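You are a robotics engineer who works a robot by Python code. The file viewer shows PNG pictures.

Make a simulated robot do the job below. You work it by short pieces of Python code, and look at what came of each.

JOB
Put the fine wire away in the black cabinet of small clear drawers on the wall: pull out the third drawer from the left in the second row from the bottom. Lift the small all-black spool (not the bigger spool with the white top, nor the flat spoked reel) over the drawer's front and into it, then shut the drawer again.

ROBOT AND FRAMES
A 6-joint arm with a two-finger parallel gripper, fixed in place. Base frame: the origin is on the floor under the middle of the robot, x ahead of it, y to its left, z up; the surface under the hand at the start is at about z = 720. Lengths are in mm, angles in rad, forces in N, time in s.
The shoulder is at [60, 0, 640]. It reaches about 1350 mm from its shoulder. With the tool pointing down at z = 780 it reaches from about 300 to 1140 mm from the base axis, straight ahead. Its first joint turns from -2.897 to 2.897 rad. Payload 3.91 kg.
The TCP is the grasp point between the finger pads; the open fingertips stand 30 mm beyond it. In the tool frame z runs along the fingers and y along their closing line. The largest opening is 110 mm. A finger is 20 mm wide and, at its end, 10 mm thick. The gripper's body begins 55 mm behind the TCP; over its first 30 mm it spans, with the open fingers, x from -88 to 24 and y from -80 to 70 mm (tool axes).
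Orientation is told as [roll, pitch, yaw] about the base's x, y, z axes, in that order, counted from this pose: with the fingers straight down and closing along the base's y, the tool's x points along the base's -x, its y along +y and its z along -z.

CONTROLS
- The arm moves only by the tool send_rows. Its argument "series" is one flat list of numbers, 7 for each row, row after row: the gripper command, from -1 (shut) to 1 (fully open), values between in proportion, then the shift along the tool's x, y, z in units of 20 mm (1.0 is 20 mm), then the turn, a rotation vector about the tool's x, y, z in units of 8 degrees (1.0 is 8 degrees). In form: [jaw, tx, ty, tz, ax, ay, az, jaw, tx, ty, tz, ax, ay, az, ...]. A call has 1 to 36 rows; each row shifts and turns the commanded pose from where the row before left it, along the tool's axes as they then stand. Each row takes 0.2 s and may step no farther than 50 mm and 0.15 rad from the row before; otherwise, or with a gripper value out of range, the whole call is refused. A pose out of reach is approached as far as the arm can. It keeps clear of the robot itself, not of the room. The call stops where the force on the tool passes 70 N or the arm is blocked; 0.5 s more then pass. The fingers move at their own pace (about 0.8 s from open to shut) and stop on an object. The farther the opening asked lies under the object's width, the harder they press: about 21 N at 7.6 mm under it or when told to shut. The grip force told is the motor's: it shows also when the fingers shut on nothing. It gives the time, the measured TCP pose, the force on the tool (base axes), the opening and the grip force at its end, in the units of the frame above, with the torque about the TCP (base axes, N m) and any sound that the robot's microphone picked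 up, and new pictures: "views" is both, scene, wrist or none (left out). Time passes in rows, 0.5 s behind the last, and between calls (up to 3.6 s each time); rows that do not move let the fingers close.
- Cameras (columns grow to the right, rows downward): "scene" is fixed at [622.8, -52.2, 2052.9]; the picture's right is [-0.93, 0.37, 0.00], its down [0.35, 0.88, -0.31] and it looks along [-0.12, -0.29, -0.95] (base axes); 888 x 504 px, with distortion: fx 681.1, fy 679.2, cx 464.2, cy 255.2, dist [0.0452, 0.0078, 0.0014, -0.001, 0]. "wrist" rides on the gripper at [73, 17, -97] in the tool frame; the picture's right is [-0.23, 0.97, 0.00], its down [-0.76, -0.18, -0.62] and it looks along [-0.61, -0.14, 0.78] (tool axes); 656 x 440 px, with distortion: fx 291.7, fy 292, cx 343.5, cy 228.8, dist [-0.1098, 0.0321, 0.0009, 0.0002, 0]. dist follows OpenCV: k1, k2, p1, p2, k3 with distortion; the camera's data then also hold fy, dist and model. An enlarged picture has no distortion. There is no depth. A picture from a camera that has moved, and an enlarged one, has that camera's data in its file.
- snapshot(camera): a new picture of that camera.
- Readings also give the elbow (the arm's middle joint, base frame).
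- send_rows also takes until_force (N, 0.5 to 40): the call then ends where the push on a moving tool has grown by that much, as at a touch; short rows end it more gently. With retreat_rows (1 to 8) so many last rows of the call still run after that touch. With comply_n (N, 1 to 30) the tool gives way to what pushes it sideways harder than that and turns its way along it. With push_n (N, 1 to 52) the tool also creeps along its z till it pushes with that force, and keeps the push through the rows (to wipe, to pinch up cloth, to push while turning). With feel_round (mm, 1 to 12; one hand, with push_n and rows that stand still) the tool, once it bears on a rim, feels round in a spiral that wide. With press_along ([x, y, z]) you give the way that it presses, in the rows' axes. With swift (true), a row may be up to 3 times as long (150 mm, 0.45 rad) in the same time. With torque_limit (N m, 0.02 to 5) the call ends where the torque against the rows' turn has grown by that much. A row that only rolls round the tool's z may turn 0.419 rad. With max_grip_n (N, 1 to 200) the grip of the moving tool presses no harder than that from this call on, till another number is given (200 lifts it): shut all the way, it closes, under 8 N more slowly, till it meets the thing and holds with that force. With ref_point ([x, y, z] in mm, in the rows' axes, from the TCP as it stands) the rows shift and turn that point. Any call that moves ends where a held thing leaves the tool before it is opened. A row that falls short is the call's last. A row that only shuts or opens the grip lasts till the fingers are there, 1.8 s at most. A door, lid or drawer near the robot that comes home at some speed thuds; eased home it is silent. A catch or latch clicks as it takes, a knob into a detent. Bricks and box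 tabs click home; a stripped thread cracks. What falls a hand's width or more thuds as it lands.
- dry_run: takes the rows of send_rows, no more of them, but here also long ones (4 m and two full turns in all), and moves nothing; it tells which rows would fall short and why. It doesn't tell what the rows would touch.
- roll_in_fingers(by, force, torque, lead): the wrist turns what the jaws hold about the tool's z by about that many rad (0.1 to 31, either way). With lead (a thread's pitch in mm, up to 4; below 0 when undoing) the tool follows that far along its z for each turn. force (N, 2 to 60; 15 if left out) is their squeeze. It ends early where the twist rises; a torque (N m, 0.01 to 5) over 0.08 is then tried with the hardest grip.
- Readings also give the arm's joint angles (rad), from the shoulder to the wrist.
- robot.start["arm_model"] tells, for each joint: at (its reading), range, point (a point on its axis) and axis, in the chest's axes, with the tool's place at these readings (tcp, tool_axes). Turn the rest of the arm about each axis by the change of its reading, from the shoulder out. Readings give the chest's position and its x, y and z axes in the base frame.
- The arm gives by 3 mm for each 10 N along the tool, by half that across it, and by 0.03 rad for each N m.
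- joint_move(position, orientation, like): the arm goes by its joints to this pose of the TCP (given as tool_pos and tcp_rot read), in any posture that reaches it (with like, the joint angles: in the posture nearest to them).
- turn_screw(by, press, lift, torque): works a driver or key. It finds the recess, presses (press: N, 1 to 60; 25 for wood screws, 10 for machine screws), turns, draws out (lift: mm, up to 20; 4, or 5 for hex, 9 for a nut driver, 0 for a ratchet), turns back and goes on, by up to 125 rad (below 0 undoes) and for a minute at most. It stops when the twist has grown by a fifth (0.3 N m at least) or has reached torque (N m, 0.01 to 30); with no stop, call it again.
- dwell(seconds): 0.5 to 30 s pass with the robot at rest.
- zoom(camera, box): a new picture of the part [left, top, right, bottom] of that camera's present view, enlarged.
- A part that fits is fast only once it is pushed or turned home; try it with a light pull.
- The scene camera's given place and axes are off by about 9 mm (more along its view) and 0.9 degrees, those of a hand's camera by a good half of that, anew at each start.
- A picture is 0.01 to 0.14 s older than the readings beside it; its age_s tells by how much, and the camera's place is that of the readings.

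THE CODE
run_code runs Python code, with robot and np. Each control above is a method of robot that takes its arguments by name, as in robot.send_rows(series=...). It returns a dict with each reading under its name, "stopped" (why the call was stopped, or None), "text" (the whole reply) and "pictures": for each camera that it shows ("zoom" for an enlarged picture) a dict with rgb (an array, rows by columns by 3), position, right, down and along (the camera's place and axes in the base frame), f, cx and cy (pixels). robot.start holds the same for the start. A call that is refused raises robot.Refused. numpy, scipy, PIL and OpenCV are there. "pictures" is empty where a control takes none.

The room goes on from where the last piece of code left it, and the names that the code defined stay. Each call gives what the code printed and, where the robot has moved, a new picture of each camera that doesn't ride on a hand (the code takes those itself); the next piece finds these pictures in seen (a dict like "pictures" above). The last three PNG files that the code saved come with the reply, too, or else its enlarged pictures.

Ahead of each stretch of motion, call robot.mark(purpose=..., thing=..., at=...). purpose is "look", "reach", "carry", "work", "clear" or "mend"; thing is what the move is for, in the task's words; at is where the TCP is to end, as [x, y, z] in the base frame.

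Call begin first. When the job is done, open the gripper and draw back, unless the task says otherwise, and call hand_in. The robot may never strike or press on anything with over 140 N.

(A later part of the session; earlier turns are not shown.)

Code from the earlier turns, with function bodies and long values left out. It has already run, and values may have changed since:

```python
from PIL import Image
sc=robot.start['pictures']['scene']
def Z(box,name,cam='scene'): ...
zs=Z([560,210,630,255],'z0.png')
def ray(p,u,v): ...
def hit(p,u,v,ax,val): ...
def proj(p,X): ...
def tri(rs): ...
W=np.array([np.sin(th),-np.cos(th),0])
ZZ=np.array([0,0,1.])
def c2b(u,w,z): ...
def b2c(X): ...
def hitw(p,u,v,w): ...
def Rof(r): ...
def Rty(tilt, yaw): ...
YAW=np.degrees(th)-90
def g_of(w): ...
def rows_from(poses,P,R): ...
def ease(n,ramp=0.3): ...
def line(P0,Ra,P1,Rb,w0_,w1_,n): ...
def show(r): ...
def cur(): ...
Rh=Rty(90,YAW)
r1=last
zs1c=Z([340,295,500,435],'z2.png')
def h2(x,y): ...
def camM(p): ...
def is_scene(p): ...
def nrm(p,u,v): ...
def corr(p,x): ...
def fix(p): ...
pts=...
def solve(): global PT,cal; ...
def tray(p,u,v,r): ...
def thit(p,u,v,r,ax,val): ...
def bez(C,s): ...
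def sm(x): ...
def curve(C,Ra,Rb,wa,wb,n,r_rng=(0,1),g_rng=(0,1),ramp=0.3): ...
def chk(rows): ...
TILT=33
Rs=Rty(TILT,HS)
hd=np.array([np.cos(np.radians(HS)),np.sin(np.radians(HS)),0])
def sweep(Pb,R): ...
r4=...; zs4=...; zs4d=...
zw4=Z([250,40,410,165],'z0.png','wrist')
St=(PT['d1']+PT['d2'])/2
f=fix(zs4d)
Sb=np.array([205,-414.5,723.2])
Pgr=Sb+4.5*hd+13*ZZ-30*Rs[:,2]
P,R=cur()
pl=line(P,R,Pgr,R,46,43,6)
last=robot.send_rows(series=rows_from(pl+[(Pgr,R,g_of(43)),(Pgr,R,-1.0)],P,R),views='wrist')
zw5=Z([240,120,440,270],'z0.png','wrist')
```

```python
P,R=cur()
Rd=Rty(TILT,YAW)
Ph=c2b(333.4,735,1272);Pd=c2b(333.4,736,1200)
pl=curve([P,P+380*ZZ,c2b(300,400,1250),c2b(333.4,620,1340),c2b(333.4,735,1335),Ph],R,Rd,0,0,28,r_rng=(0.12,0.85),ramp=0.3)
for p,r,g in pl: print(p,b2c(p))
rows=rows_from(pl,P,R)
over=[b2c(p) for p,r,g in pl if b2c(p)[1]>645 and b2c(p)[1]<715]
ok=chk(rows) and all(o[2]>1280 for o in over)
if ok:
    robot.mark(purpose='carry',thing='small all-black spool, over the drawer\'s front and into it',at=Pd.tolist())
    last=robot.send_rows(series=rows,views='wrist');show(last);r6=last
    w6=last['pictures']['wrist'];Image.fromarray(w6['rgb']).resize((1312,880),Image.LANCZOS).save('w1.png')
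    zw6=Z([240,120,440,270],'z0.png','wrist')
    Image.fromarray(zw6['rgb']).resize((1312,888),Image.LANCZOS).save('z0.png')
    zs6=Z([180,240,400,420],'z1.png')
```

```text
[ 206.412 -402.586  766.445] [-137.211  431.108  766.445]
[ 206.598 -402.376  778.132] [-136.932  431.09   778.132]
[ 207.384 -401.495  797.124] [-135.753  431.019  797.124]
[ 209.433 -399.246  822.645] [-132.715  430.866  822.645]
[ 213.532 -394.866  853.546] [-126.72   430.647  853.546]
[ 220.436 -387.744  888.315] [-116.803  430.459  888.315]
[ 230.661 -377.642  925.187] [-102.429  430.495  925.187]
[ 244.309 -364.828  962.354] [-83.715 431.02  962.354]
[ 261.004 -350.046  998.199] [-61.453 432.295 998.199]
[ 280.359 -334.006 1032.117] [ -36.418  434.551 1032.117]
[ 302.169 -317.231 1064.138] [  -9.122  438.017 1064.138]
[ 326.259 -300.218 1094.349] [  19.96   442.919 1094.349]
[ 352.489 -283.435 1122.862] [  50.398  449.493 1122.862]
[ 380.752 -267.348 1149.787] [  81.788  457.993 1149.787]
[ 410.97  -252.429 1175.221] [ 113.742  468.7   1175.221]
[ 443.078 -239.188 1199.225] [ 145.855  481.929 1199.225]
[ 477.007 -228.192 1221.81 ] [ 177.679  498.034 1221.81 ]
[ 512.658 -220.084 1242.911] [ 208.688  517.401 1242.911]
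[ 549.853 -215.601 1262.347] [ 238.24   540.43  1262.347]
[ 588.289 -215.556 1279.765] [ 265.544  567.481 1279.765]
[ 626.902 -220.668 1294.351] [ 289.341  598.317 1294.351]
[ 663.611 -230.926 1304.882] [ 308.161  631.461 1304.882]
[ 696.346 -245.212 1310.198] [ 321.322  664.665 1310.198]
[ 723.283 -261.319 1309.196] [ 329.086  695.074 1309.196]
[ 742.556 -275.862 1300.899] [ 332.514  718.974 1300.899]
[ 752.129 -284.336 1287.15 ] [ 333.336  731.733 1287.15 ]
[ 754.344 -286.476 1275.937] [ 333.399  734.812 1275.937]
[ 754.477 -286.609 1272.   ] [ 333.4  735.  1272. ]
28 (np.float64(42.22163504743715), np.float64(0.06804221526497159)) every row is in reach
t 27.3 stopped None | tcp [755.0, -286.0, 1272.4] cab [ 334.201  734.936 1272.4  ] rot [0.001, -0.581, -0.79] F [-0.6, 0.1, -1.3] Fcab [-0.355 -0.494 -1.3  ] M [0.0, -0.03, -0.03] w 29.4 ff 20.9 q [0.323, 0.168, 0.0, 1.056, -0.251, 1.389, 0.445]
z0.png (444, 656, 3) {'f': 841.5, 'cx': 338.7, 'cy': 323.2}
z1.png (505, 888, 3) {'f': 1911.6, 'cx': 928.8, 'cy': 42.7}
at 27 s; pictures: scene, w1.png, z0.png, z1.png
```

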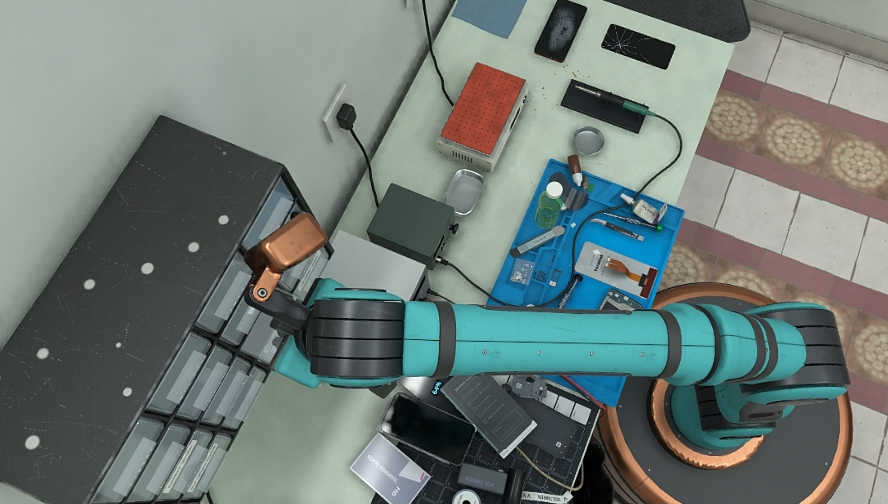

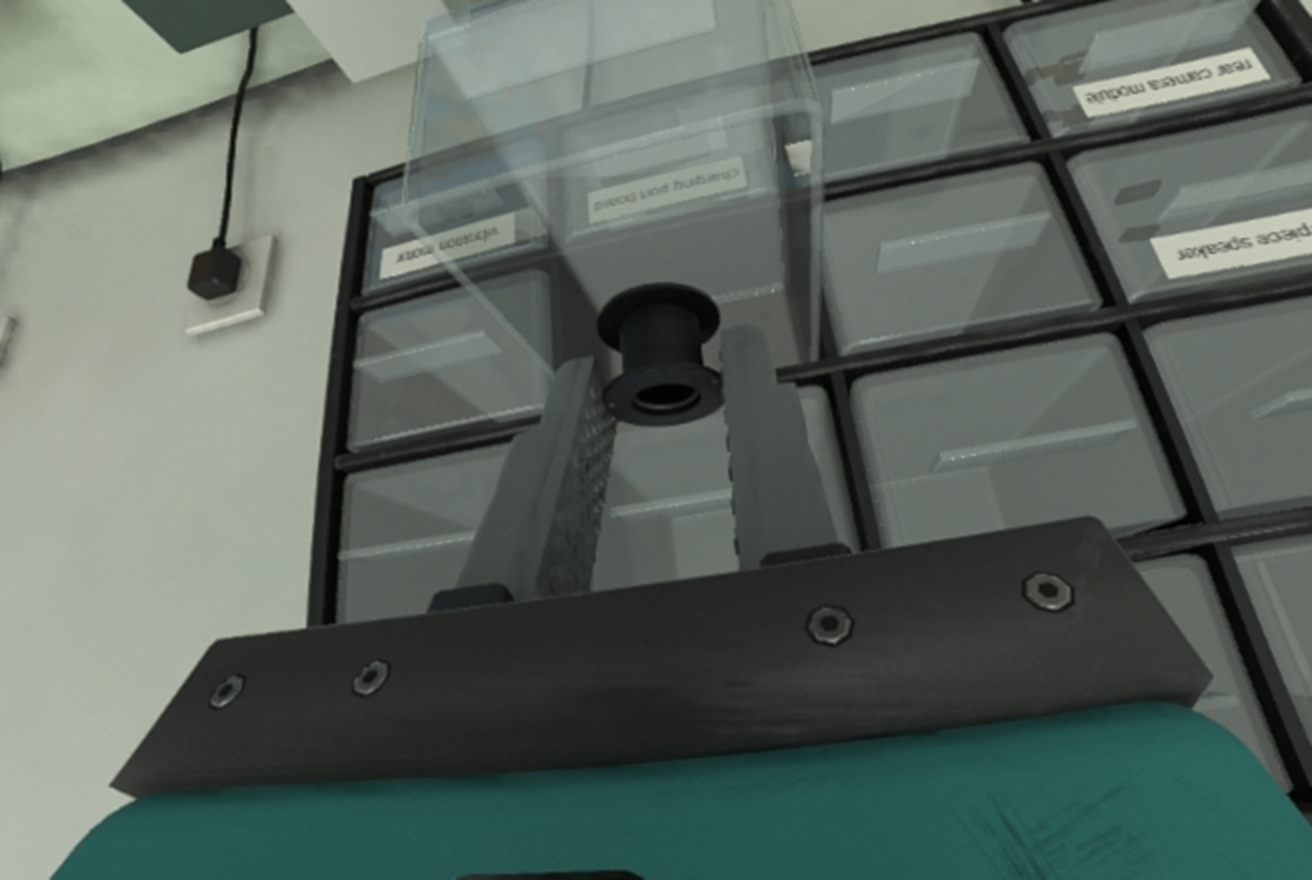

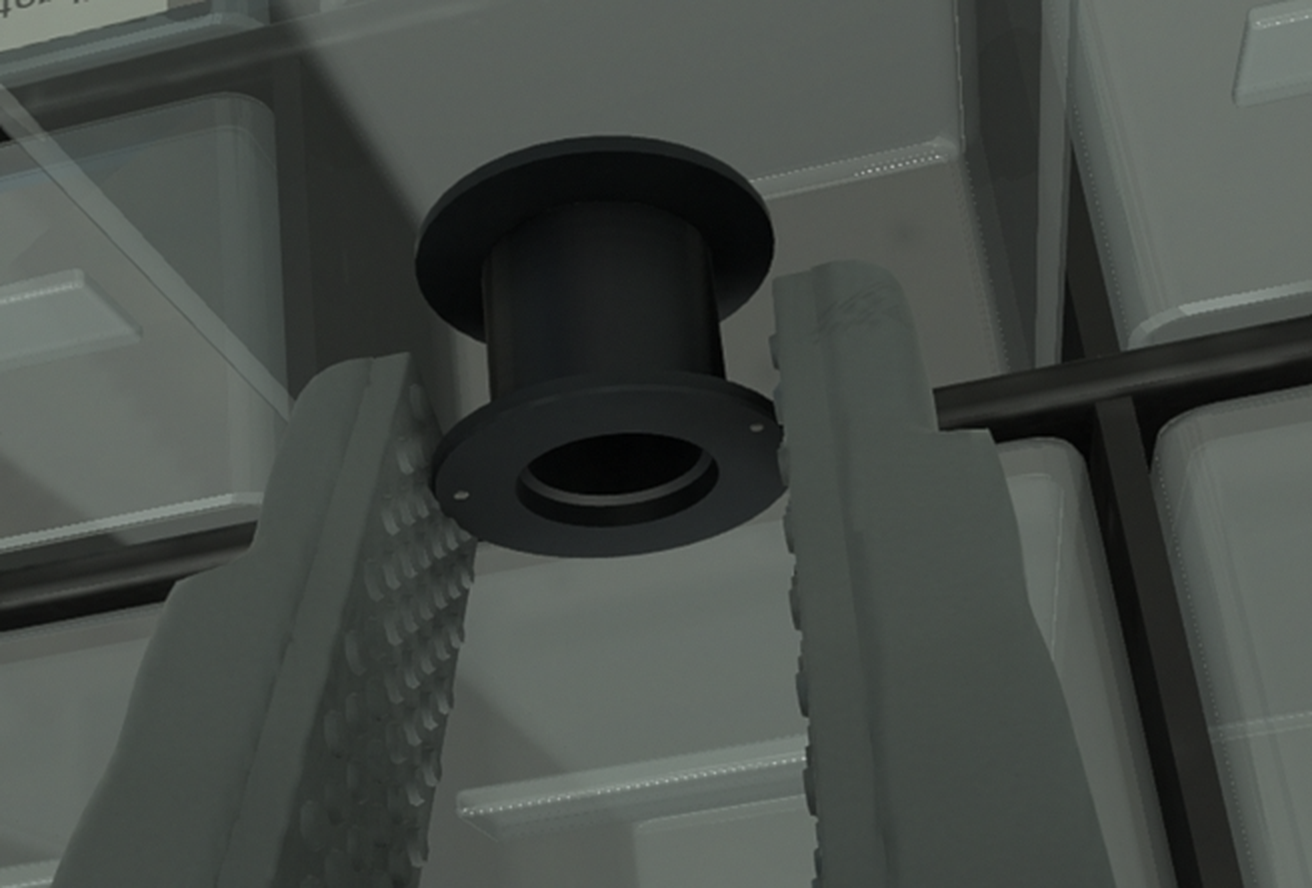

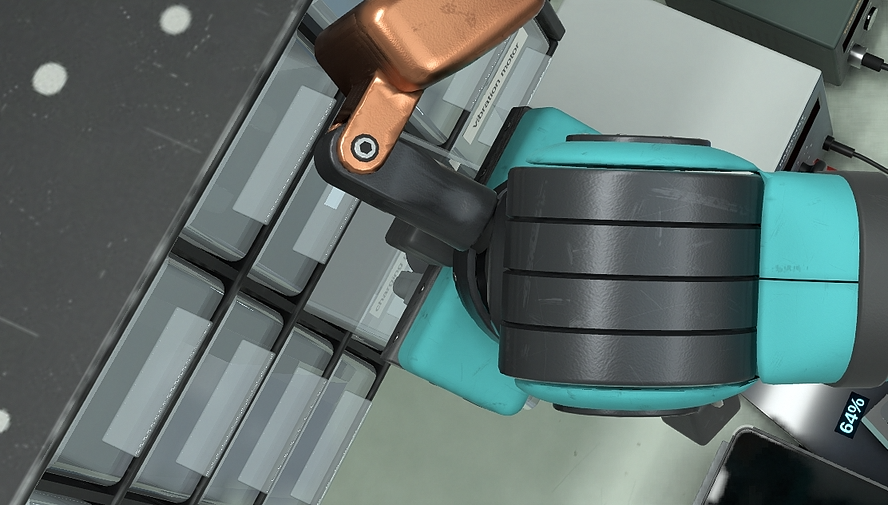

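```python
for z_ in (1385,1395,1405,1415): print(z_,b2c(hit(fix(zs6),316,42,2,z_)),b2c(hit(fix(zs6),316,150,2,z_+15)))
X,e=tri([tray(zs6,364,148,r6),tray(zs4,586,82,r4),tray(zs1c,507,332,r1)]);print('hinge bolt',X,e,b2c(np.array(r6['tool_pos'])+Rof(r6)@X))
X,e=tri([tray(zs6,316,50,r6),tray(zs1c,388,215,r1)]);print('corner',X,e,b2c(np.array(r6['tool_pos'])+Rof(r6)@X))
f=fix(w6)
print('rim',[b2c(hit(f,*h2(*uv),2,1222.5)) for uv in [(402,208),(600,158),(815,102),(815,360),(550,372)]])
print('label',hitw(f,*h2(747,185),799.7),b2c(PT['cTL']))
zs6b=Z([225,190,345,330],'z1.png')
```

```text
1385 [ 295.357  785.403 1385.   ] [ 334.061  758.259 1400.   ]
1395 [ 297.079  780.91  1395.   ] [ 335.242  754.073 1410.   ]
1405 [ 298.801  776.418 1405.   ] [ 336.423  749.886 1420.   ]
1415 [ 300.524  771.926 1415.   ] [ 337.604  745.7   1430.   ]
hinge bolt [ -84.931   -1.801 -144.059] [np.float64(0.7227653653258204), np.float64(0.7855060066490832), np.float64(0.17286685267928584)] [ 332.264  726.862 1439.435]
corner [-107.15   -24.373  -98.25 ] [np.float64(6.694019593661506), np.float64(6.694019593661503)] [ 309.69   770.565 1413.319]
rim [array([ 291.67,  700.68, 1222.5 ]), array([ 333.714,  702.057, 1222.5  ]), array([ 374.946,  701.085, 1222.5  ]), array([ 375.693,  806.413, 1222.5  ]), array([ 290.532,  778.444, 1222.5  ])]
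label [ 364.387  799.7   1146.476] [ 365.368  800.088 1147.626]
z1.png (505, 888, 3) {'f': 2455.3, 'cx': 1086.3, 'cy': 235.2}
at 27 s; pictures: z1.png
```

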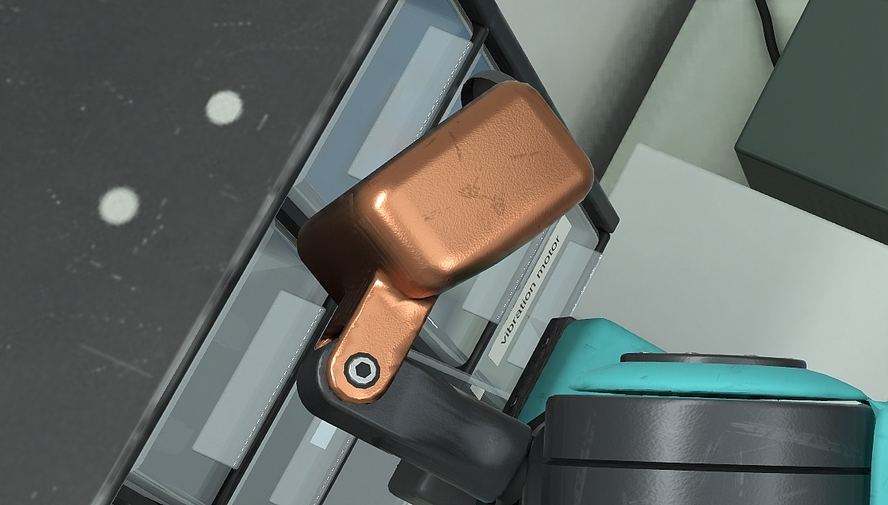

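```python
P,R=cur()
Pd=c2b(333.6,736,1199)
robot.mark(purpose='carry',thing='small all-black spool, down into the drawer',at=Pd.tolist())
d=np.array([3]+[5]*12+[3.5,2.5,1.5,1,1,1]);s=np.cumsum(d)/d.sum()
pl=[(P+(Pd-P)*k,R,-1.0) for k in s]
last=robot.send_rows(series=rows_from(pl,P,R),until_force=4,views='wrist');show(last);r7=last
w7=last['pictures']['wrist'];Image.fromarray(w7['rgb']).resize((1312,880),Image.LANCZOS).save('w1.png')
zw7=Z([240,120,440,270],'z0.png','wrist')
Image.fromarray(zw7['rgb']).resize((1312,888),Image.LANCZOS).save('z0.png')
```

```text
t 31.3 stopped stopped in row 17: the force on the tool changed by as much as was asked; the commanded pose now lies on the row's line, as far along as the tool got | tcp [755.1, -285.9, 1203.3] cab [ 334.342  734.936 1203.3  ] rot [0.001, -0.581, -0.79] F [-0.4, -0.2, 0.6] Fcab [-0.425 -0.14   0.6  ] M [0.02, 0.01, 0.02] w 29.4 ff 21.1 q [0.325, 0.122, 0.0, 1.246, -0.26, 1.25, 0.48]
["stopped in row 17: the force on the tool changed by as much as was asked; the commanded pose now lies on the row's line, as far along as the tool got"]
z0.png (444, 656, 3) {'f': 841.5, 'cx': 338.7, 'cy': 323.2}
at 31 s; pictures: scene, w1.png, z0.png
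```

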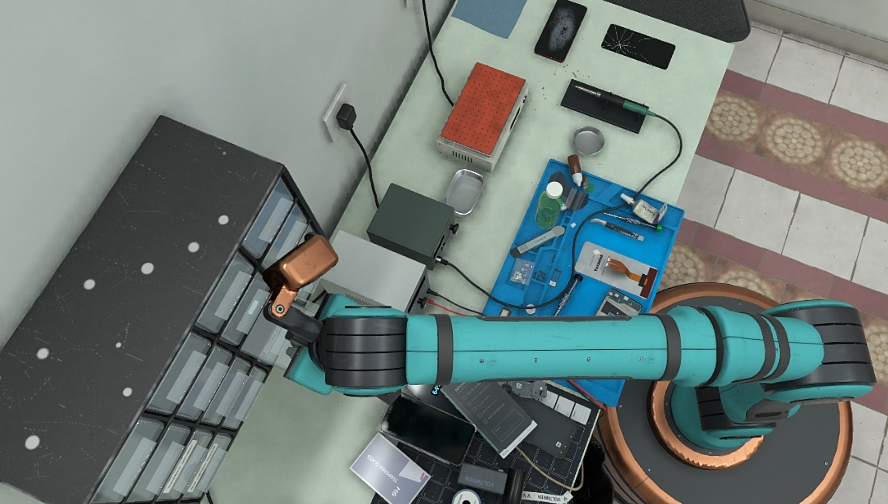

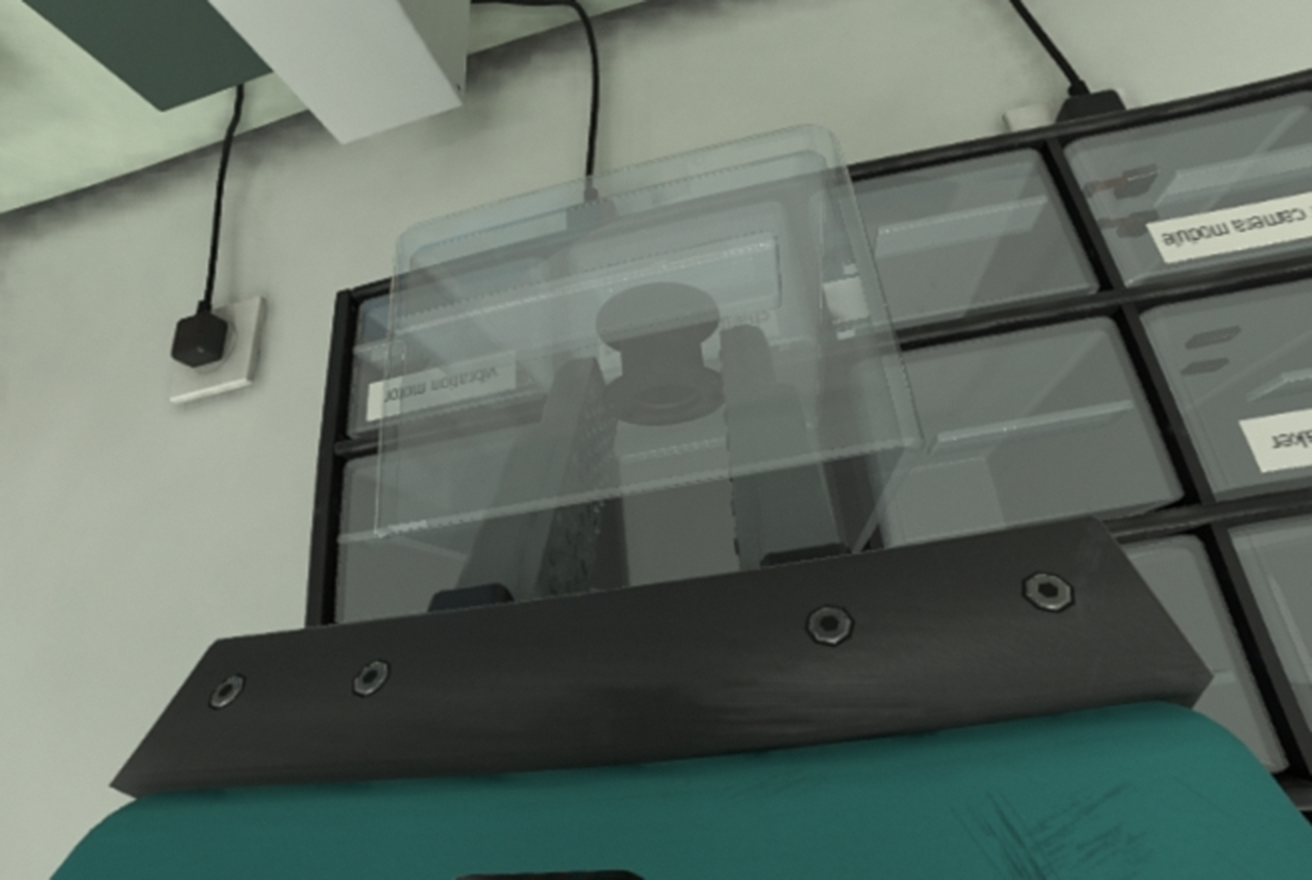

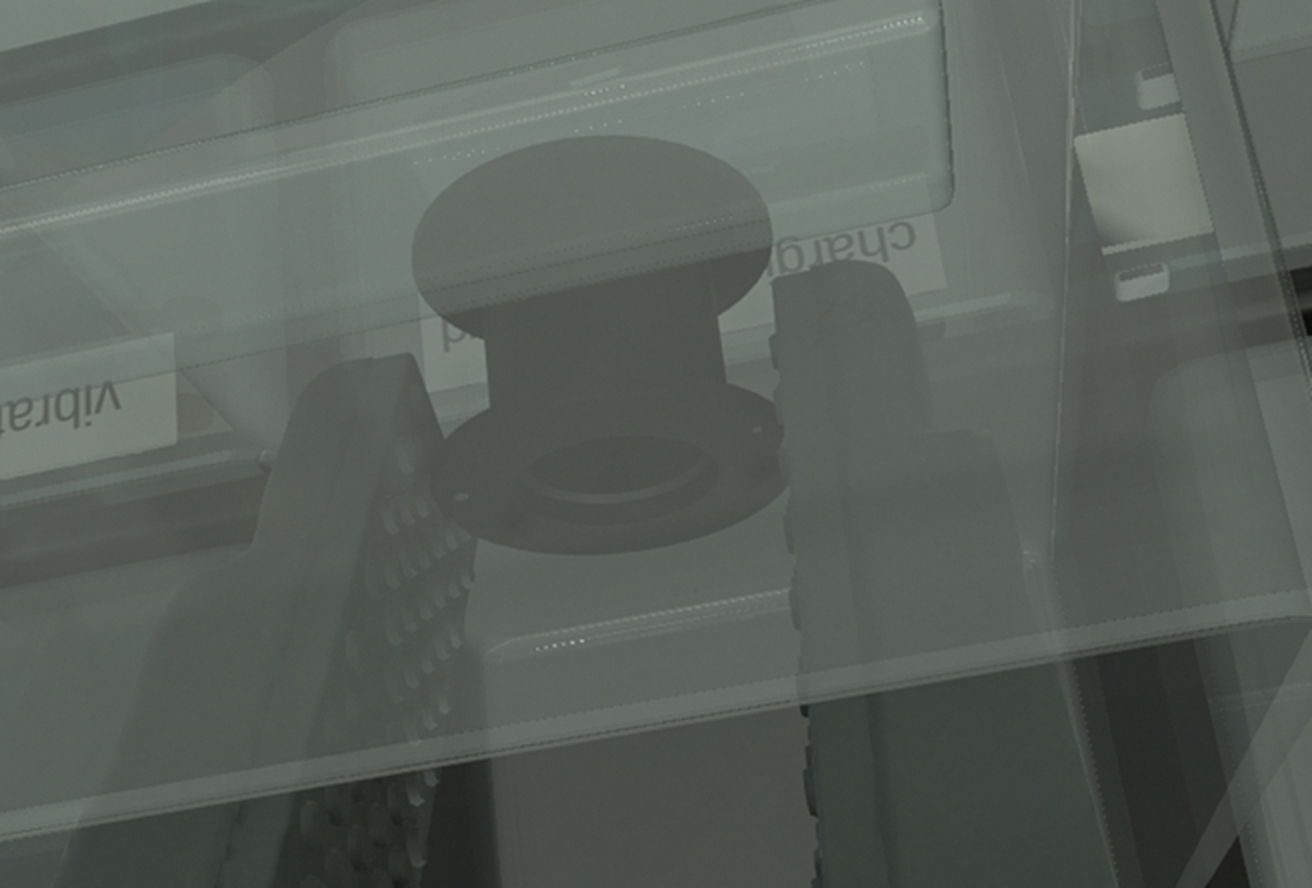

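```python
P,R=cur()
Pf=c2b(334,645,1197)
cv=curve([P,c2b(334,733,1300),c2b(334,690,1330),c2b(334,615,1290),c2b(334,620,1200),Pf],R,Rh,41,22,17,r_rng=(0.2,0.95),g_rng=(0.4,0.85),ramp=0.25)
pl=[(P,R,g_of(41)),(P,R,g_of(41))]+cv
obs=np.array([(700,z_) for z_ in np.arange(1158,1224,1.)]+[(w_,1198) for w_ in np.arange(685,700,1.)])
body=[(x_,0,z_) for x_ in(-10,10) for z_ in np.arange(-55,31,2.5)]+[(x_,0,30) for x_ in range(-10,11,2)]+[(24,0,z_) for z_ in range(-105,-54,5)]+[(x_,0,-70) for x_ in range(50,100,5)]
cl=[]
for p,r,g in pl:
    B=np.array([b2c(p+r@np.array(b))[1:] for b in body]);c=np.linalg.norm(B[:,None]-obs[None],axis=2).min();cl.append(c)
    print(b2c(p),round(c,1),round(b2c(p+r@np.array([-110,0,-100.]))[1],1))
rows=rows_from(pl,P,R)
if chk(rows) and min(cl)>7:
    robot.mark(purpose='clear',thing='small all-black spool, left standing in the drawer',at=Pf.tolist())
    last=robot.send_rows(series=rows,views='wrist');show(last);r8=last
    w8=last['pictures']['wrist'];Image.fromarray(w8['rgb']).resize((1312,880),Image.LANCZOS).save('w1.png')
    zs8=Z([230,280,370,400],'z1.png')
```

```text
[ 334.342  734.936 1203.3  ] 8.4 772.0
[ 334.342  734.936 1203.3  ] 8.4 772.0
[ 334.331  734.854 1206.461] 10.1 771.9
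[ 334.299  734.402 1215.506] 14.6 771.5
[ 334.253  733.007 1229.16 ] 21.0 770.1
[ 334.2    729.89  1245.402] 27.3 767.0
[ 334.149  724.396 1261.684] 32.3 755.9
[ 334.102  715.684 1276.464] 36.3 736.1
[ 334.061  702.789 1287.682] 40.2 709.3
[ 334.032  686.34  1292.076] 42.7 676.9
[ 334.016  669.661 1288.447] 42.3 643.3
[ 334.007  655.413 1278.936] 40.4 612.0
[ 334.003  644.336 1265.831] 38.6 584.8
[ 334.001  636.545 1250.531] 38.0 562.6
[ 334.     632.219 1233.916] 33.0 546.3
[ 334.     631.913 1217.419] 24.9 537.2
[ 334.     635.806 1204.339] 19.2 535.9
[ 334.     641.988 1197.908] 13.0 542.0
[ 334.  645. 1197.] 10.0 545.0
19 (np.float64(17.183362589109944), np.float64(0.11811774604676113)) every row is in reach
t 36.1 stopped None | tcp [691.6, -221.7, 1199.1] cab [ 334.522  644.637 1199.1  ] rot [-2.187, -1.565, 1.397] F [-0.2, 0.0, 0.4] Fcab [-0.142 -0.141  0.4  ] M [0.0, 0.0, 0.0] w 22.4 ff 0.0 q [0.155, -0.175, 0.0, 1.888, -1.77, 0.649, 1.813]
z1.png (505, 888, 3) {'f': 2866.1, 'cx': 1130.9, 'cy': -103.8}
at 36 s; pictures: scene, w1.png, z1.png
```

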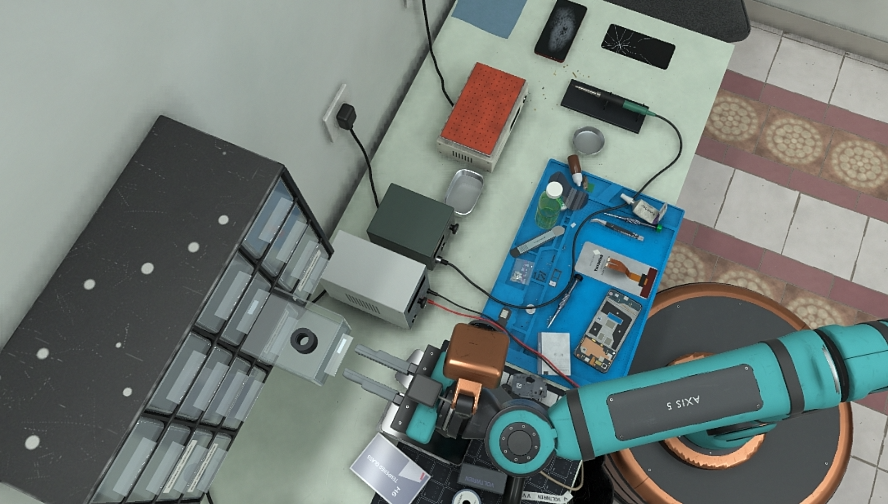

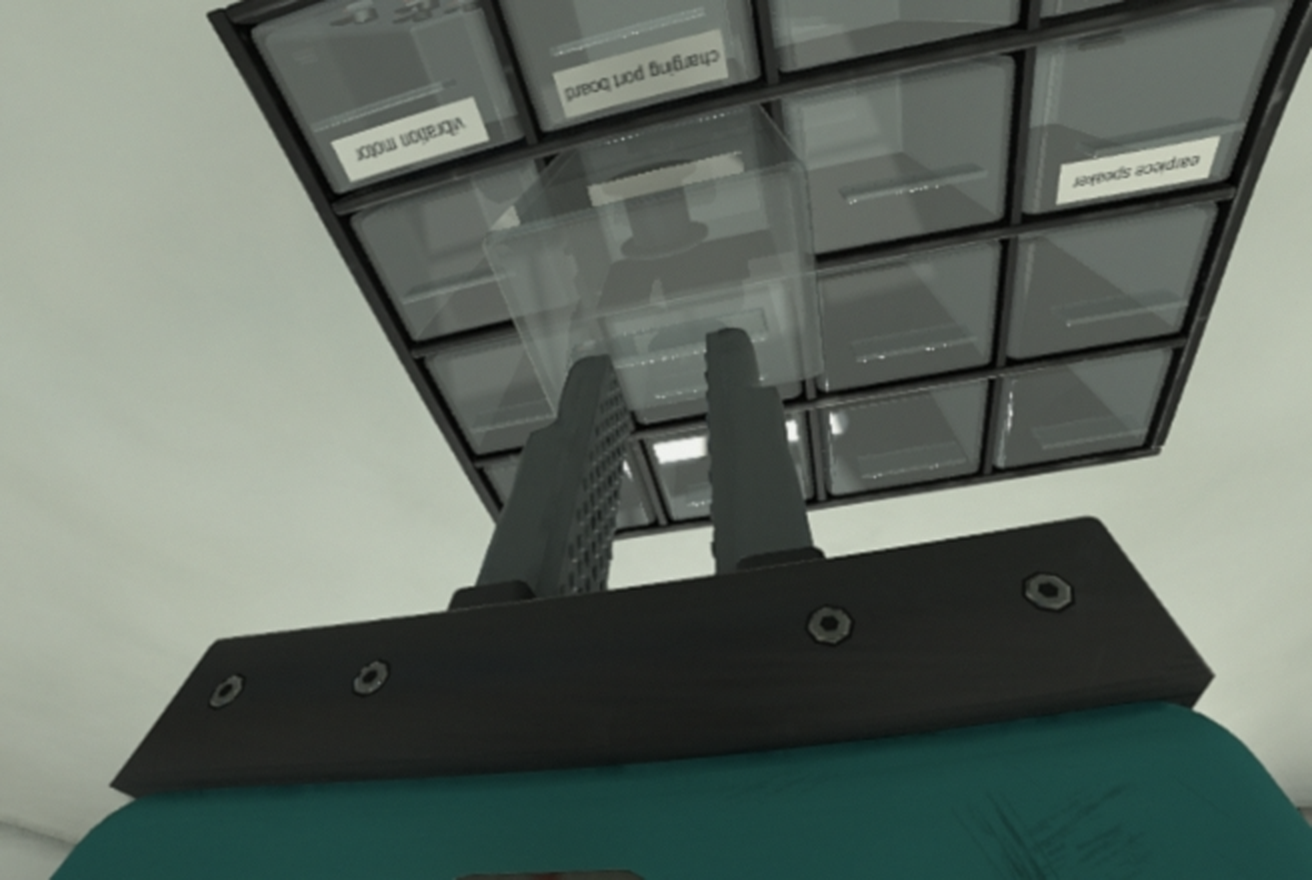

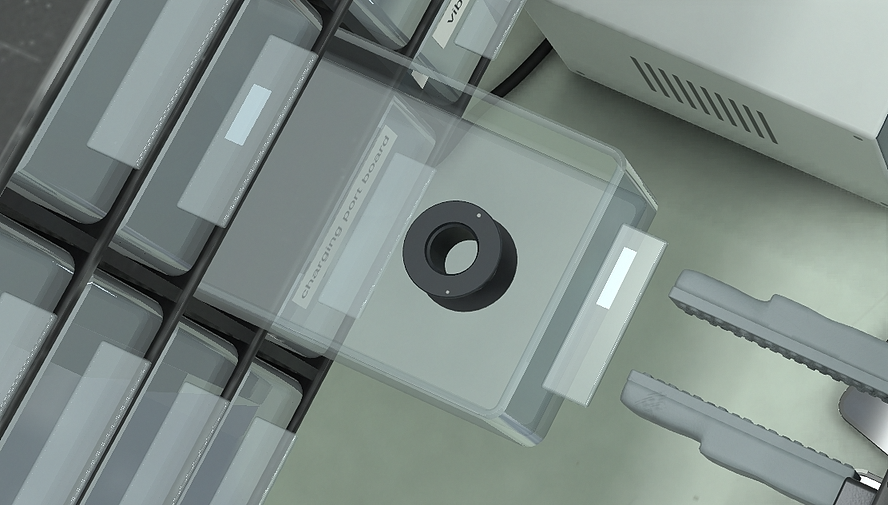

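```python
P,R=cur()
Pc=c2b(334,758,1198)
robot.mark(purpose='work',thing='shut the drawer',at=c2b(334,755,1198).tolist())
d=np.array([3]+[5]*19+[4,3,2,1.5,1,1,1,1,1]);s=np.cumsum(d)/d.sum()
pl=[(P+(Pc-P)*k,Rh,g_of(22)) for k in s]
last=robot.send_rows(series=rows_from(pl,P,Rh),until_force=8,views='wrist');show(last);r9=last
w9=last['pictures']['wrist'];Image.fromarray(w9['rgb']).resize((1312,880),Image.LANCZOS).save('w1.png')
zs9=Z([240,280,320,365],'z1.png')
```

```text
t 42.5 stopped stopped in row 29: the force on the tool changed by as much as was asked; the commanded pose now lies on the row's line, as far along as the tool got | tcp [768.2, -299.2, 1198.2] cab [ 334.266  753.604 1198.2  ] rot [-2.256, -1.567, 1.463] F [-1.5, 0.5, 1.8] Fcab [-0.712 -1.412  1.8  ] M [-0.04, -0.05, 0.01] w 22.3 ff 0.1 q [0.267, -0.023, 0.0, 1.738, -1.827, 0.543, 1.864]
['heard: click', "stopped in row 29: the force on the tool changed by as much as was asked; the commanded pose now lies on the row's line, as far along as the tool got"]
z1.png (505, 888, 3) {'f': 4047.3, 'cx': 1532.6, 'cy': -146.5}
at 42 s; pictures: scene, w1.png, z1.png
```

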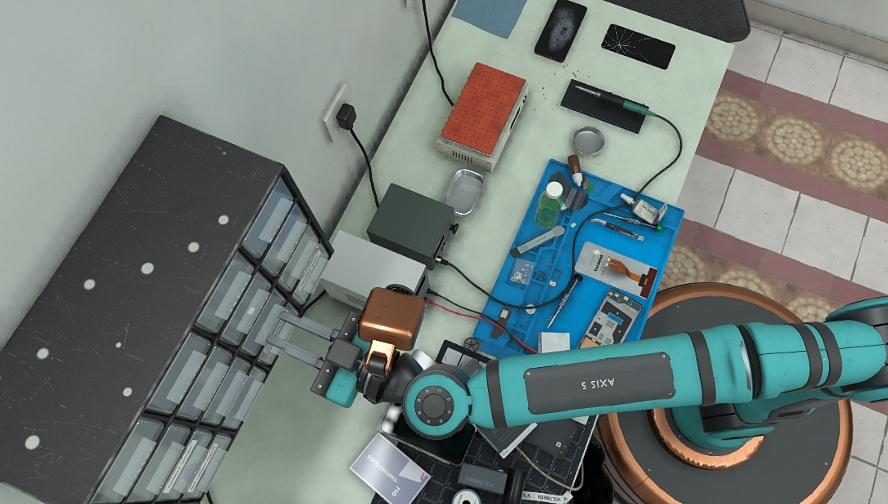

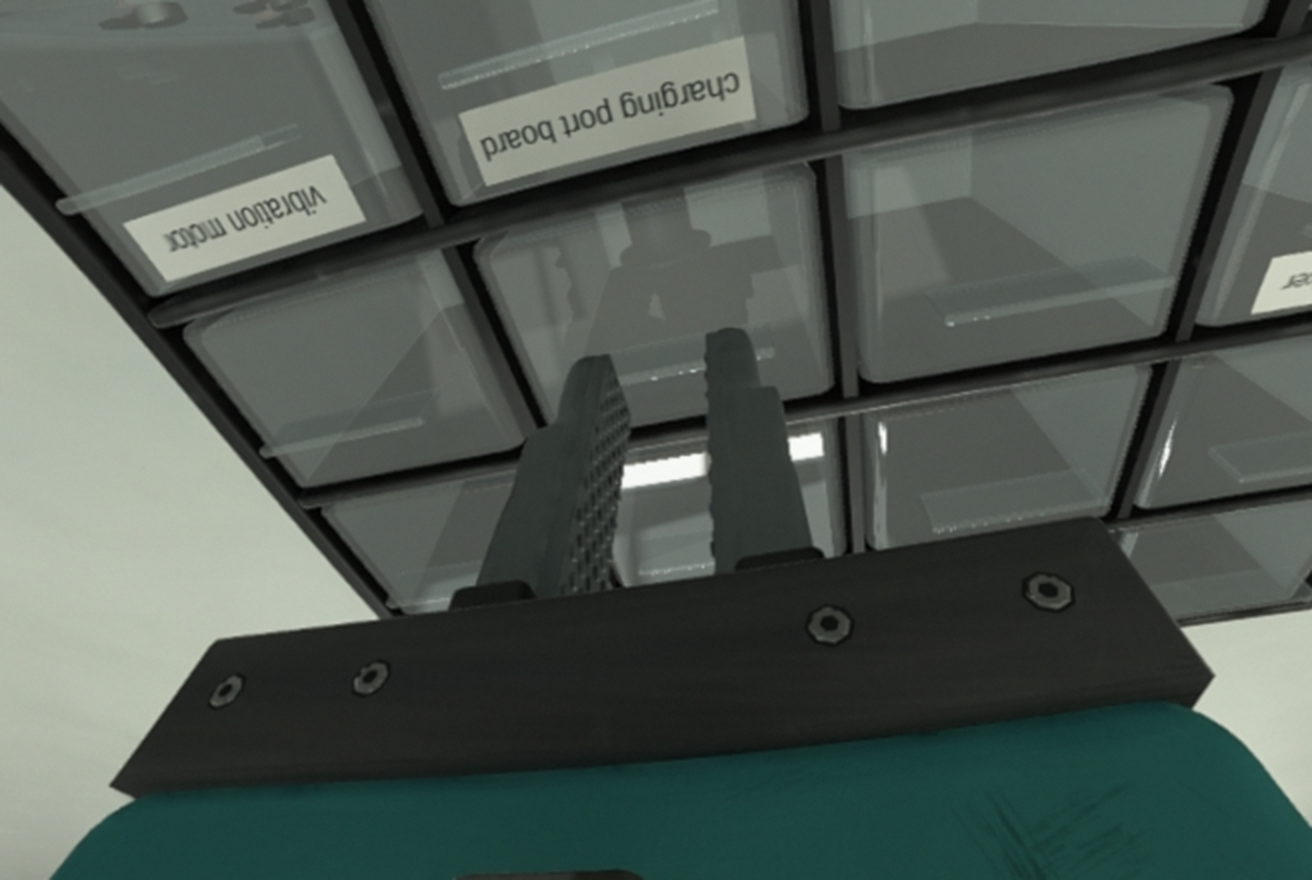

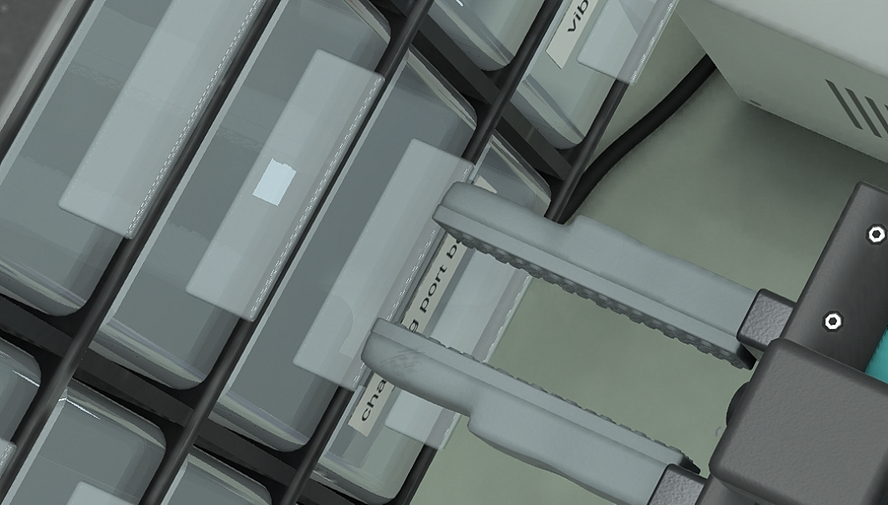

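```python
P,R=cur()
Pe=P-140*W
robot.mark(purpose='clear',thing='shut drawer',at=Pe.tolist())
pl=curve([P,Pe],R,R,22,110,8,g_rng=(0.12,0.95))
last=robot.send_rows(series=rows_from(pl,P,R),views='both');show(last)
zw10=Z([170,0,600,290],'z0.png','wrist')
Image.fromarray(zw10['rgb']).resize((1312,888),Image.LANCZOS).save('z0.png')
a=sc['rgb'].astype(float);b=last['pictures']['scene']['rgb'].astype(float)
Image.fromarray(np.clip(np.abs(a-b)*3,0,255).astype(np.uint8)).save('diff.png')
zs10=Z([470,130,700,300],'z1.png')
```

```text
t 44.5 stopped None | tcp [669.0, -200.2, 1197.7] cab [ 333.635  613.456 1197.7  ] rot [-0.579, -1.566, -0.21] F [0.3, 0.7, 0.6] Fcab [ 0.706 -0.285  0.6  ] M [0.02, -0.02, 0.01] w 109.6 ff 0.0 q [0.117, -0.216, 0.0, 1.923, -1.733, 0.684, 1.78]
z0.png (444, 656, 3) {'f': 404.3, 'cx': 263.1, 'cy': 351.6}
z1.png (505, 888, 3) {'f': 2017.8, 'cx': 87.6, 'cy': 371.6}
at 44 s; pictures: scene, z0.png, diff.png, z1.png
```

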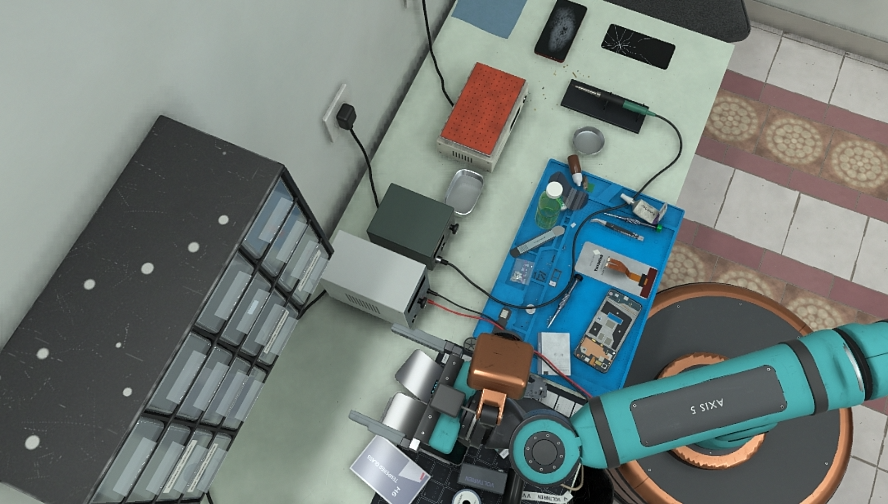

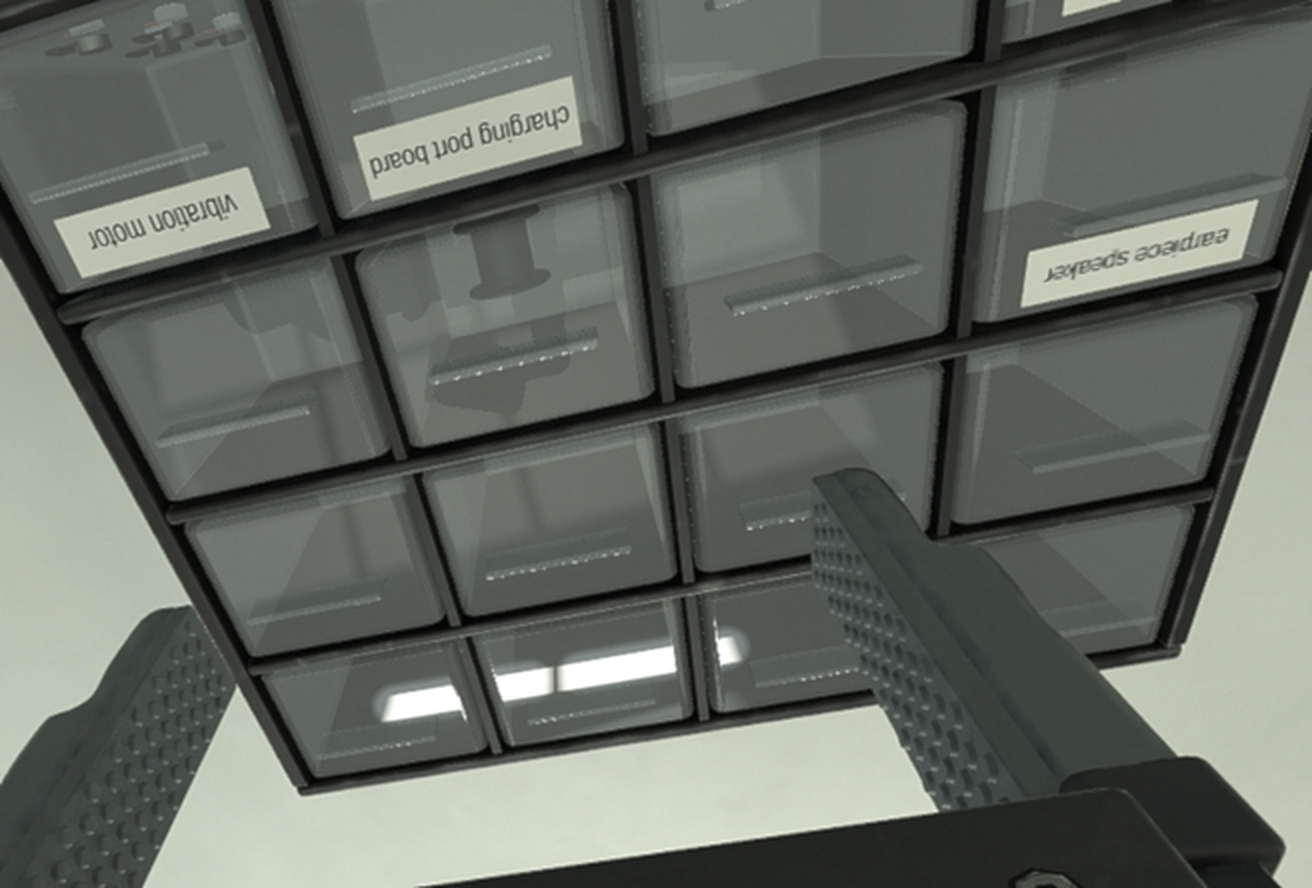

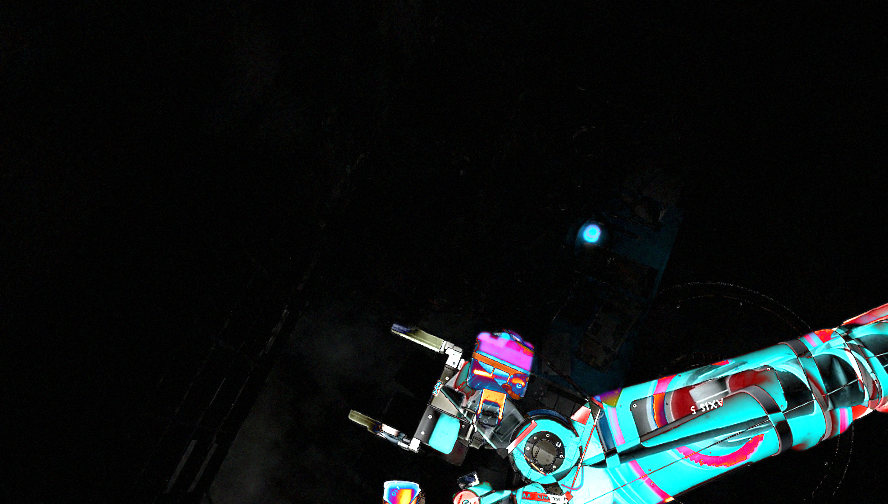

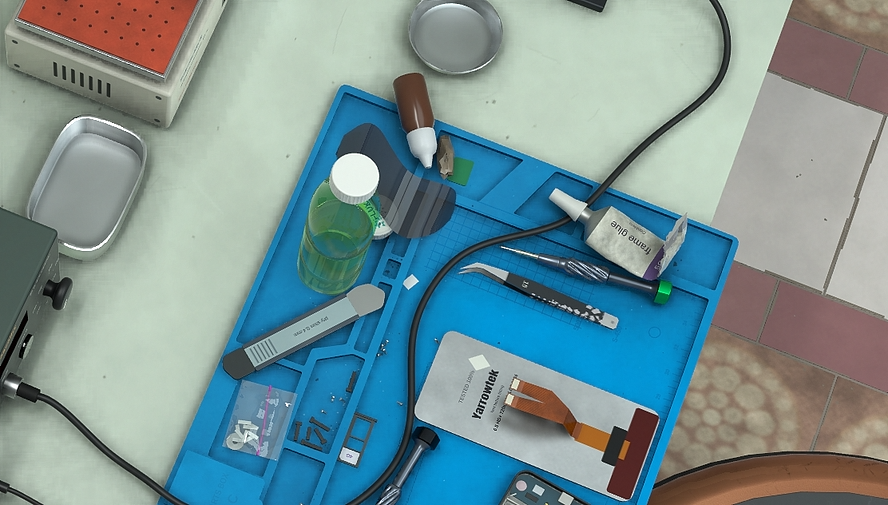

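Request:
hand_in()

```text
Handed in.
```

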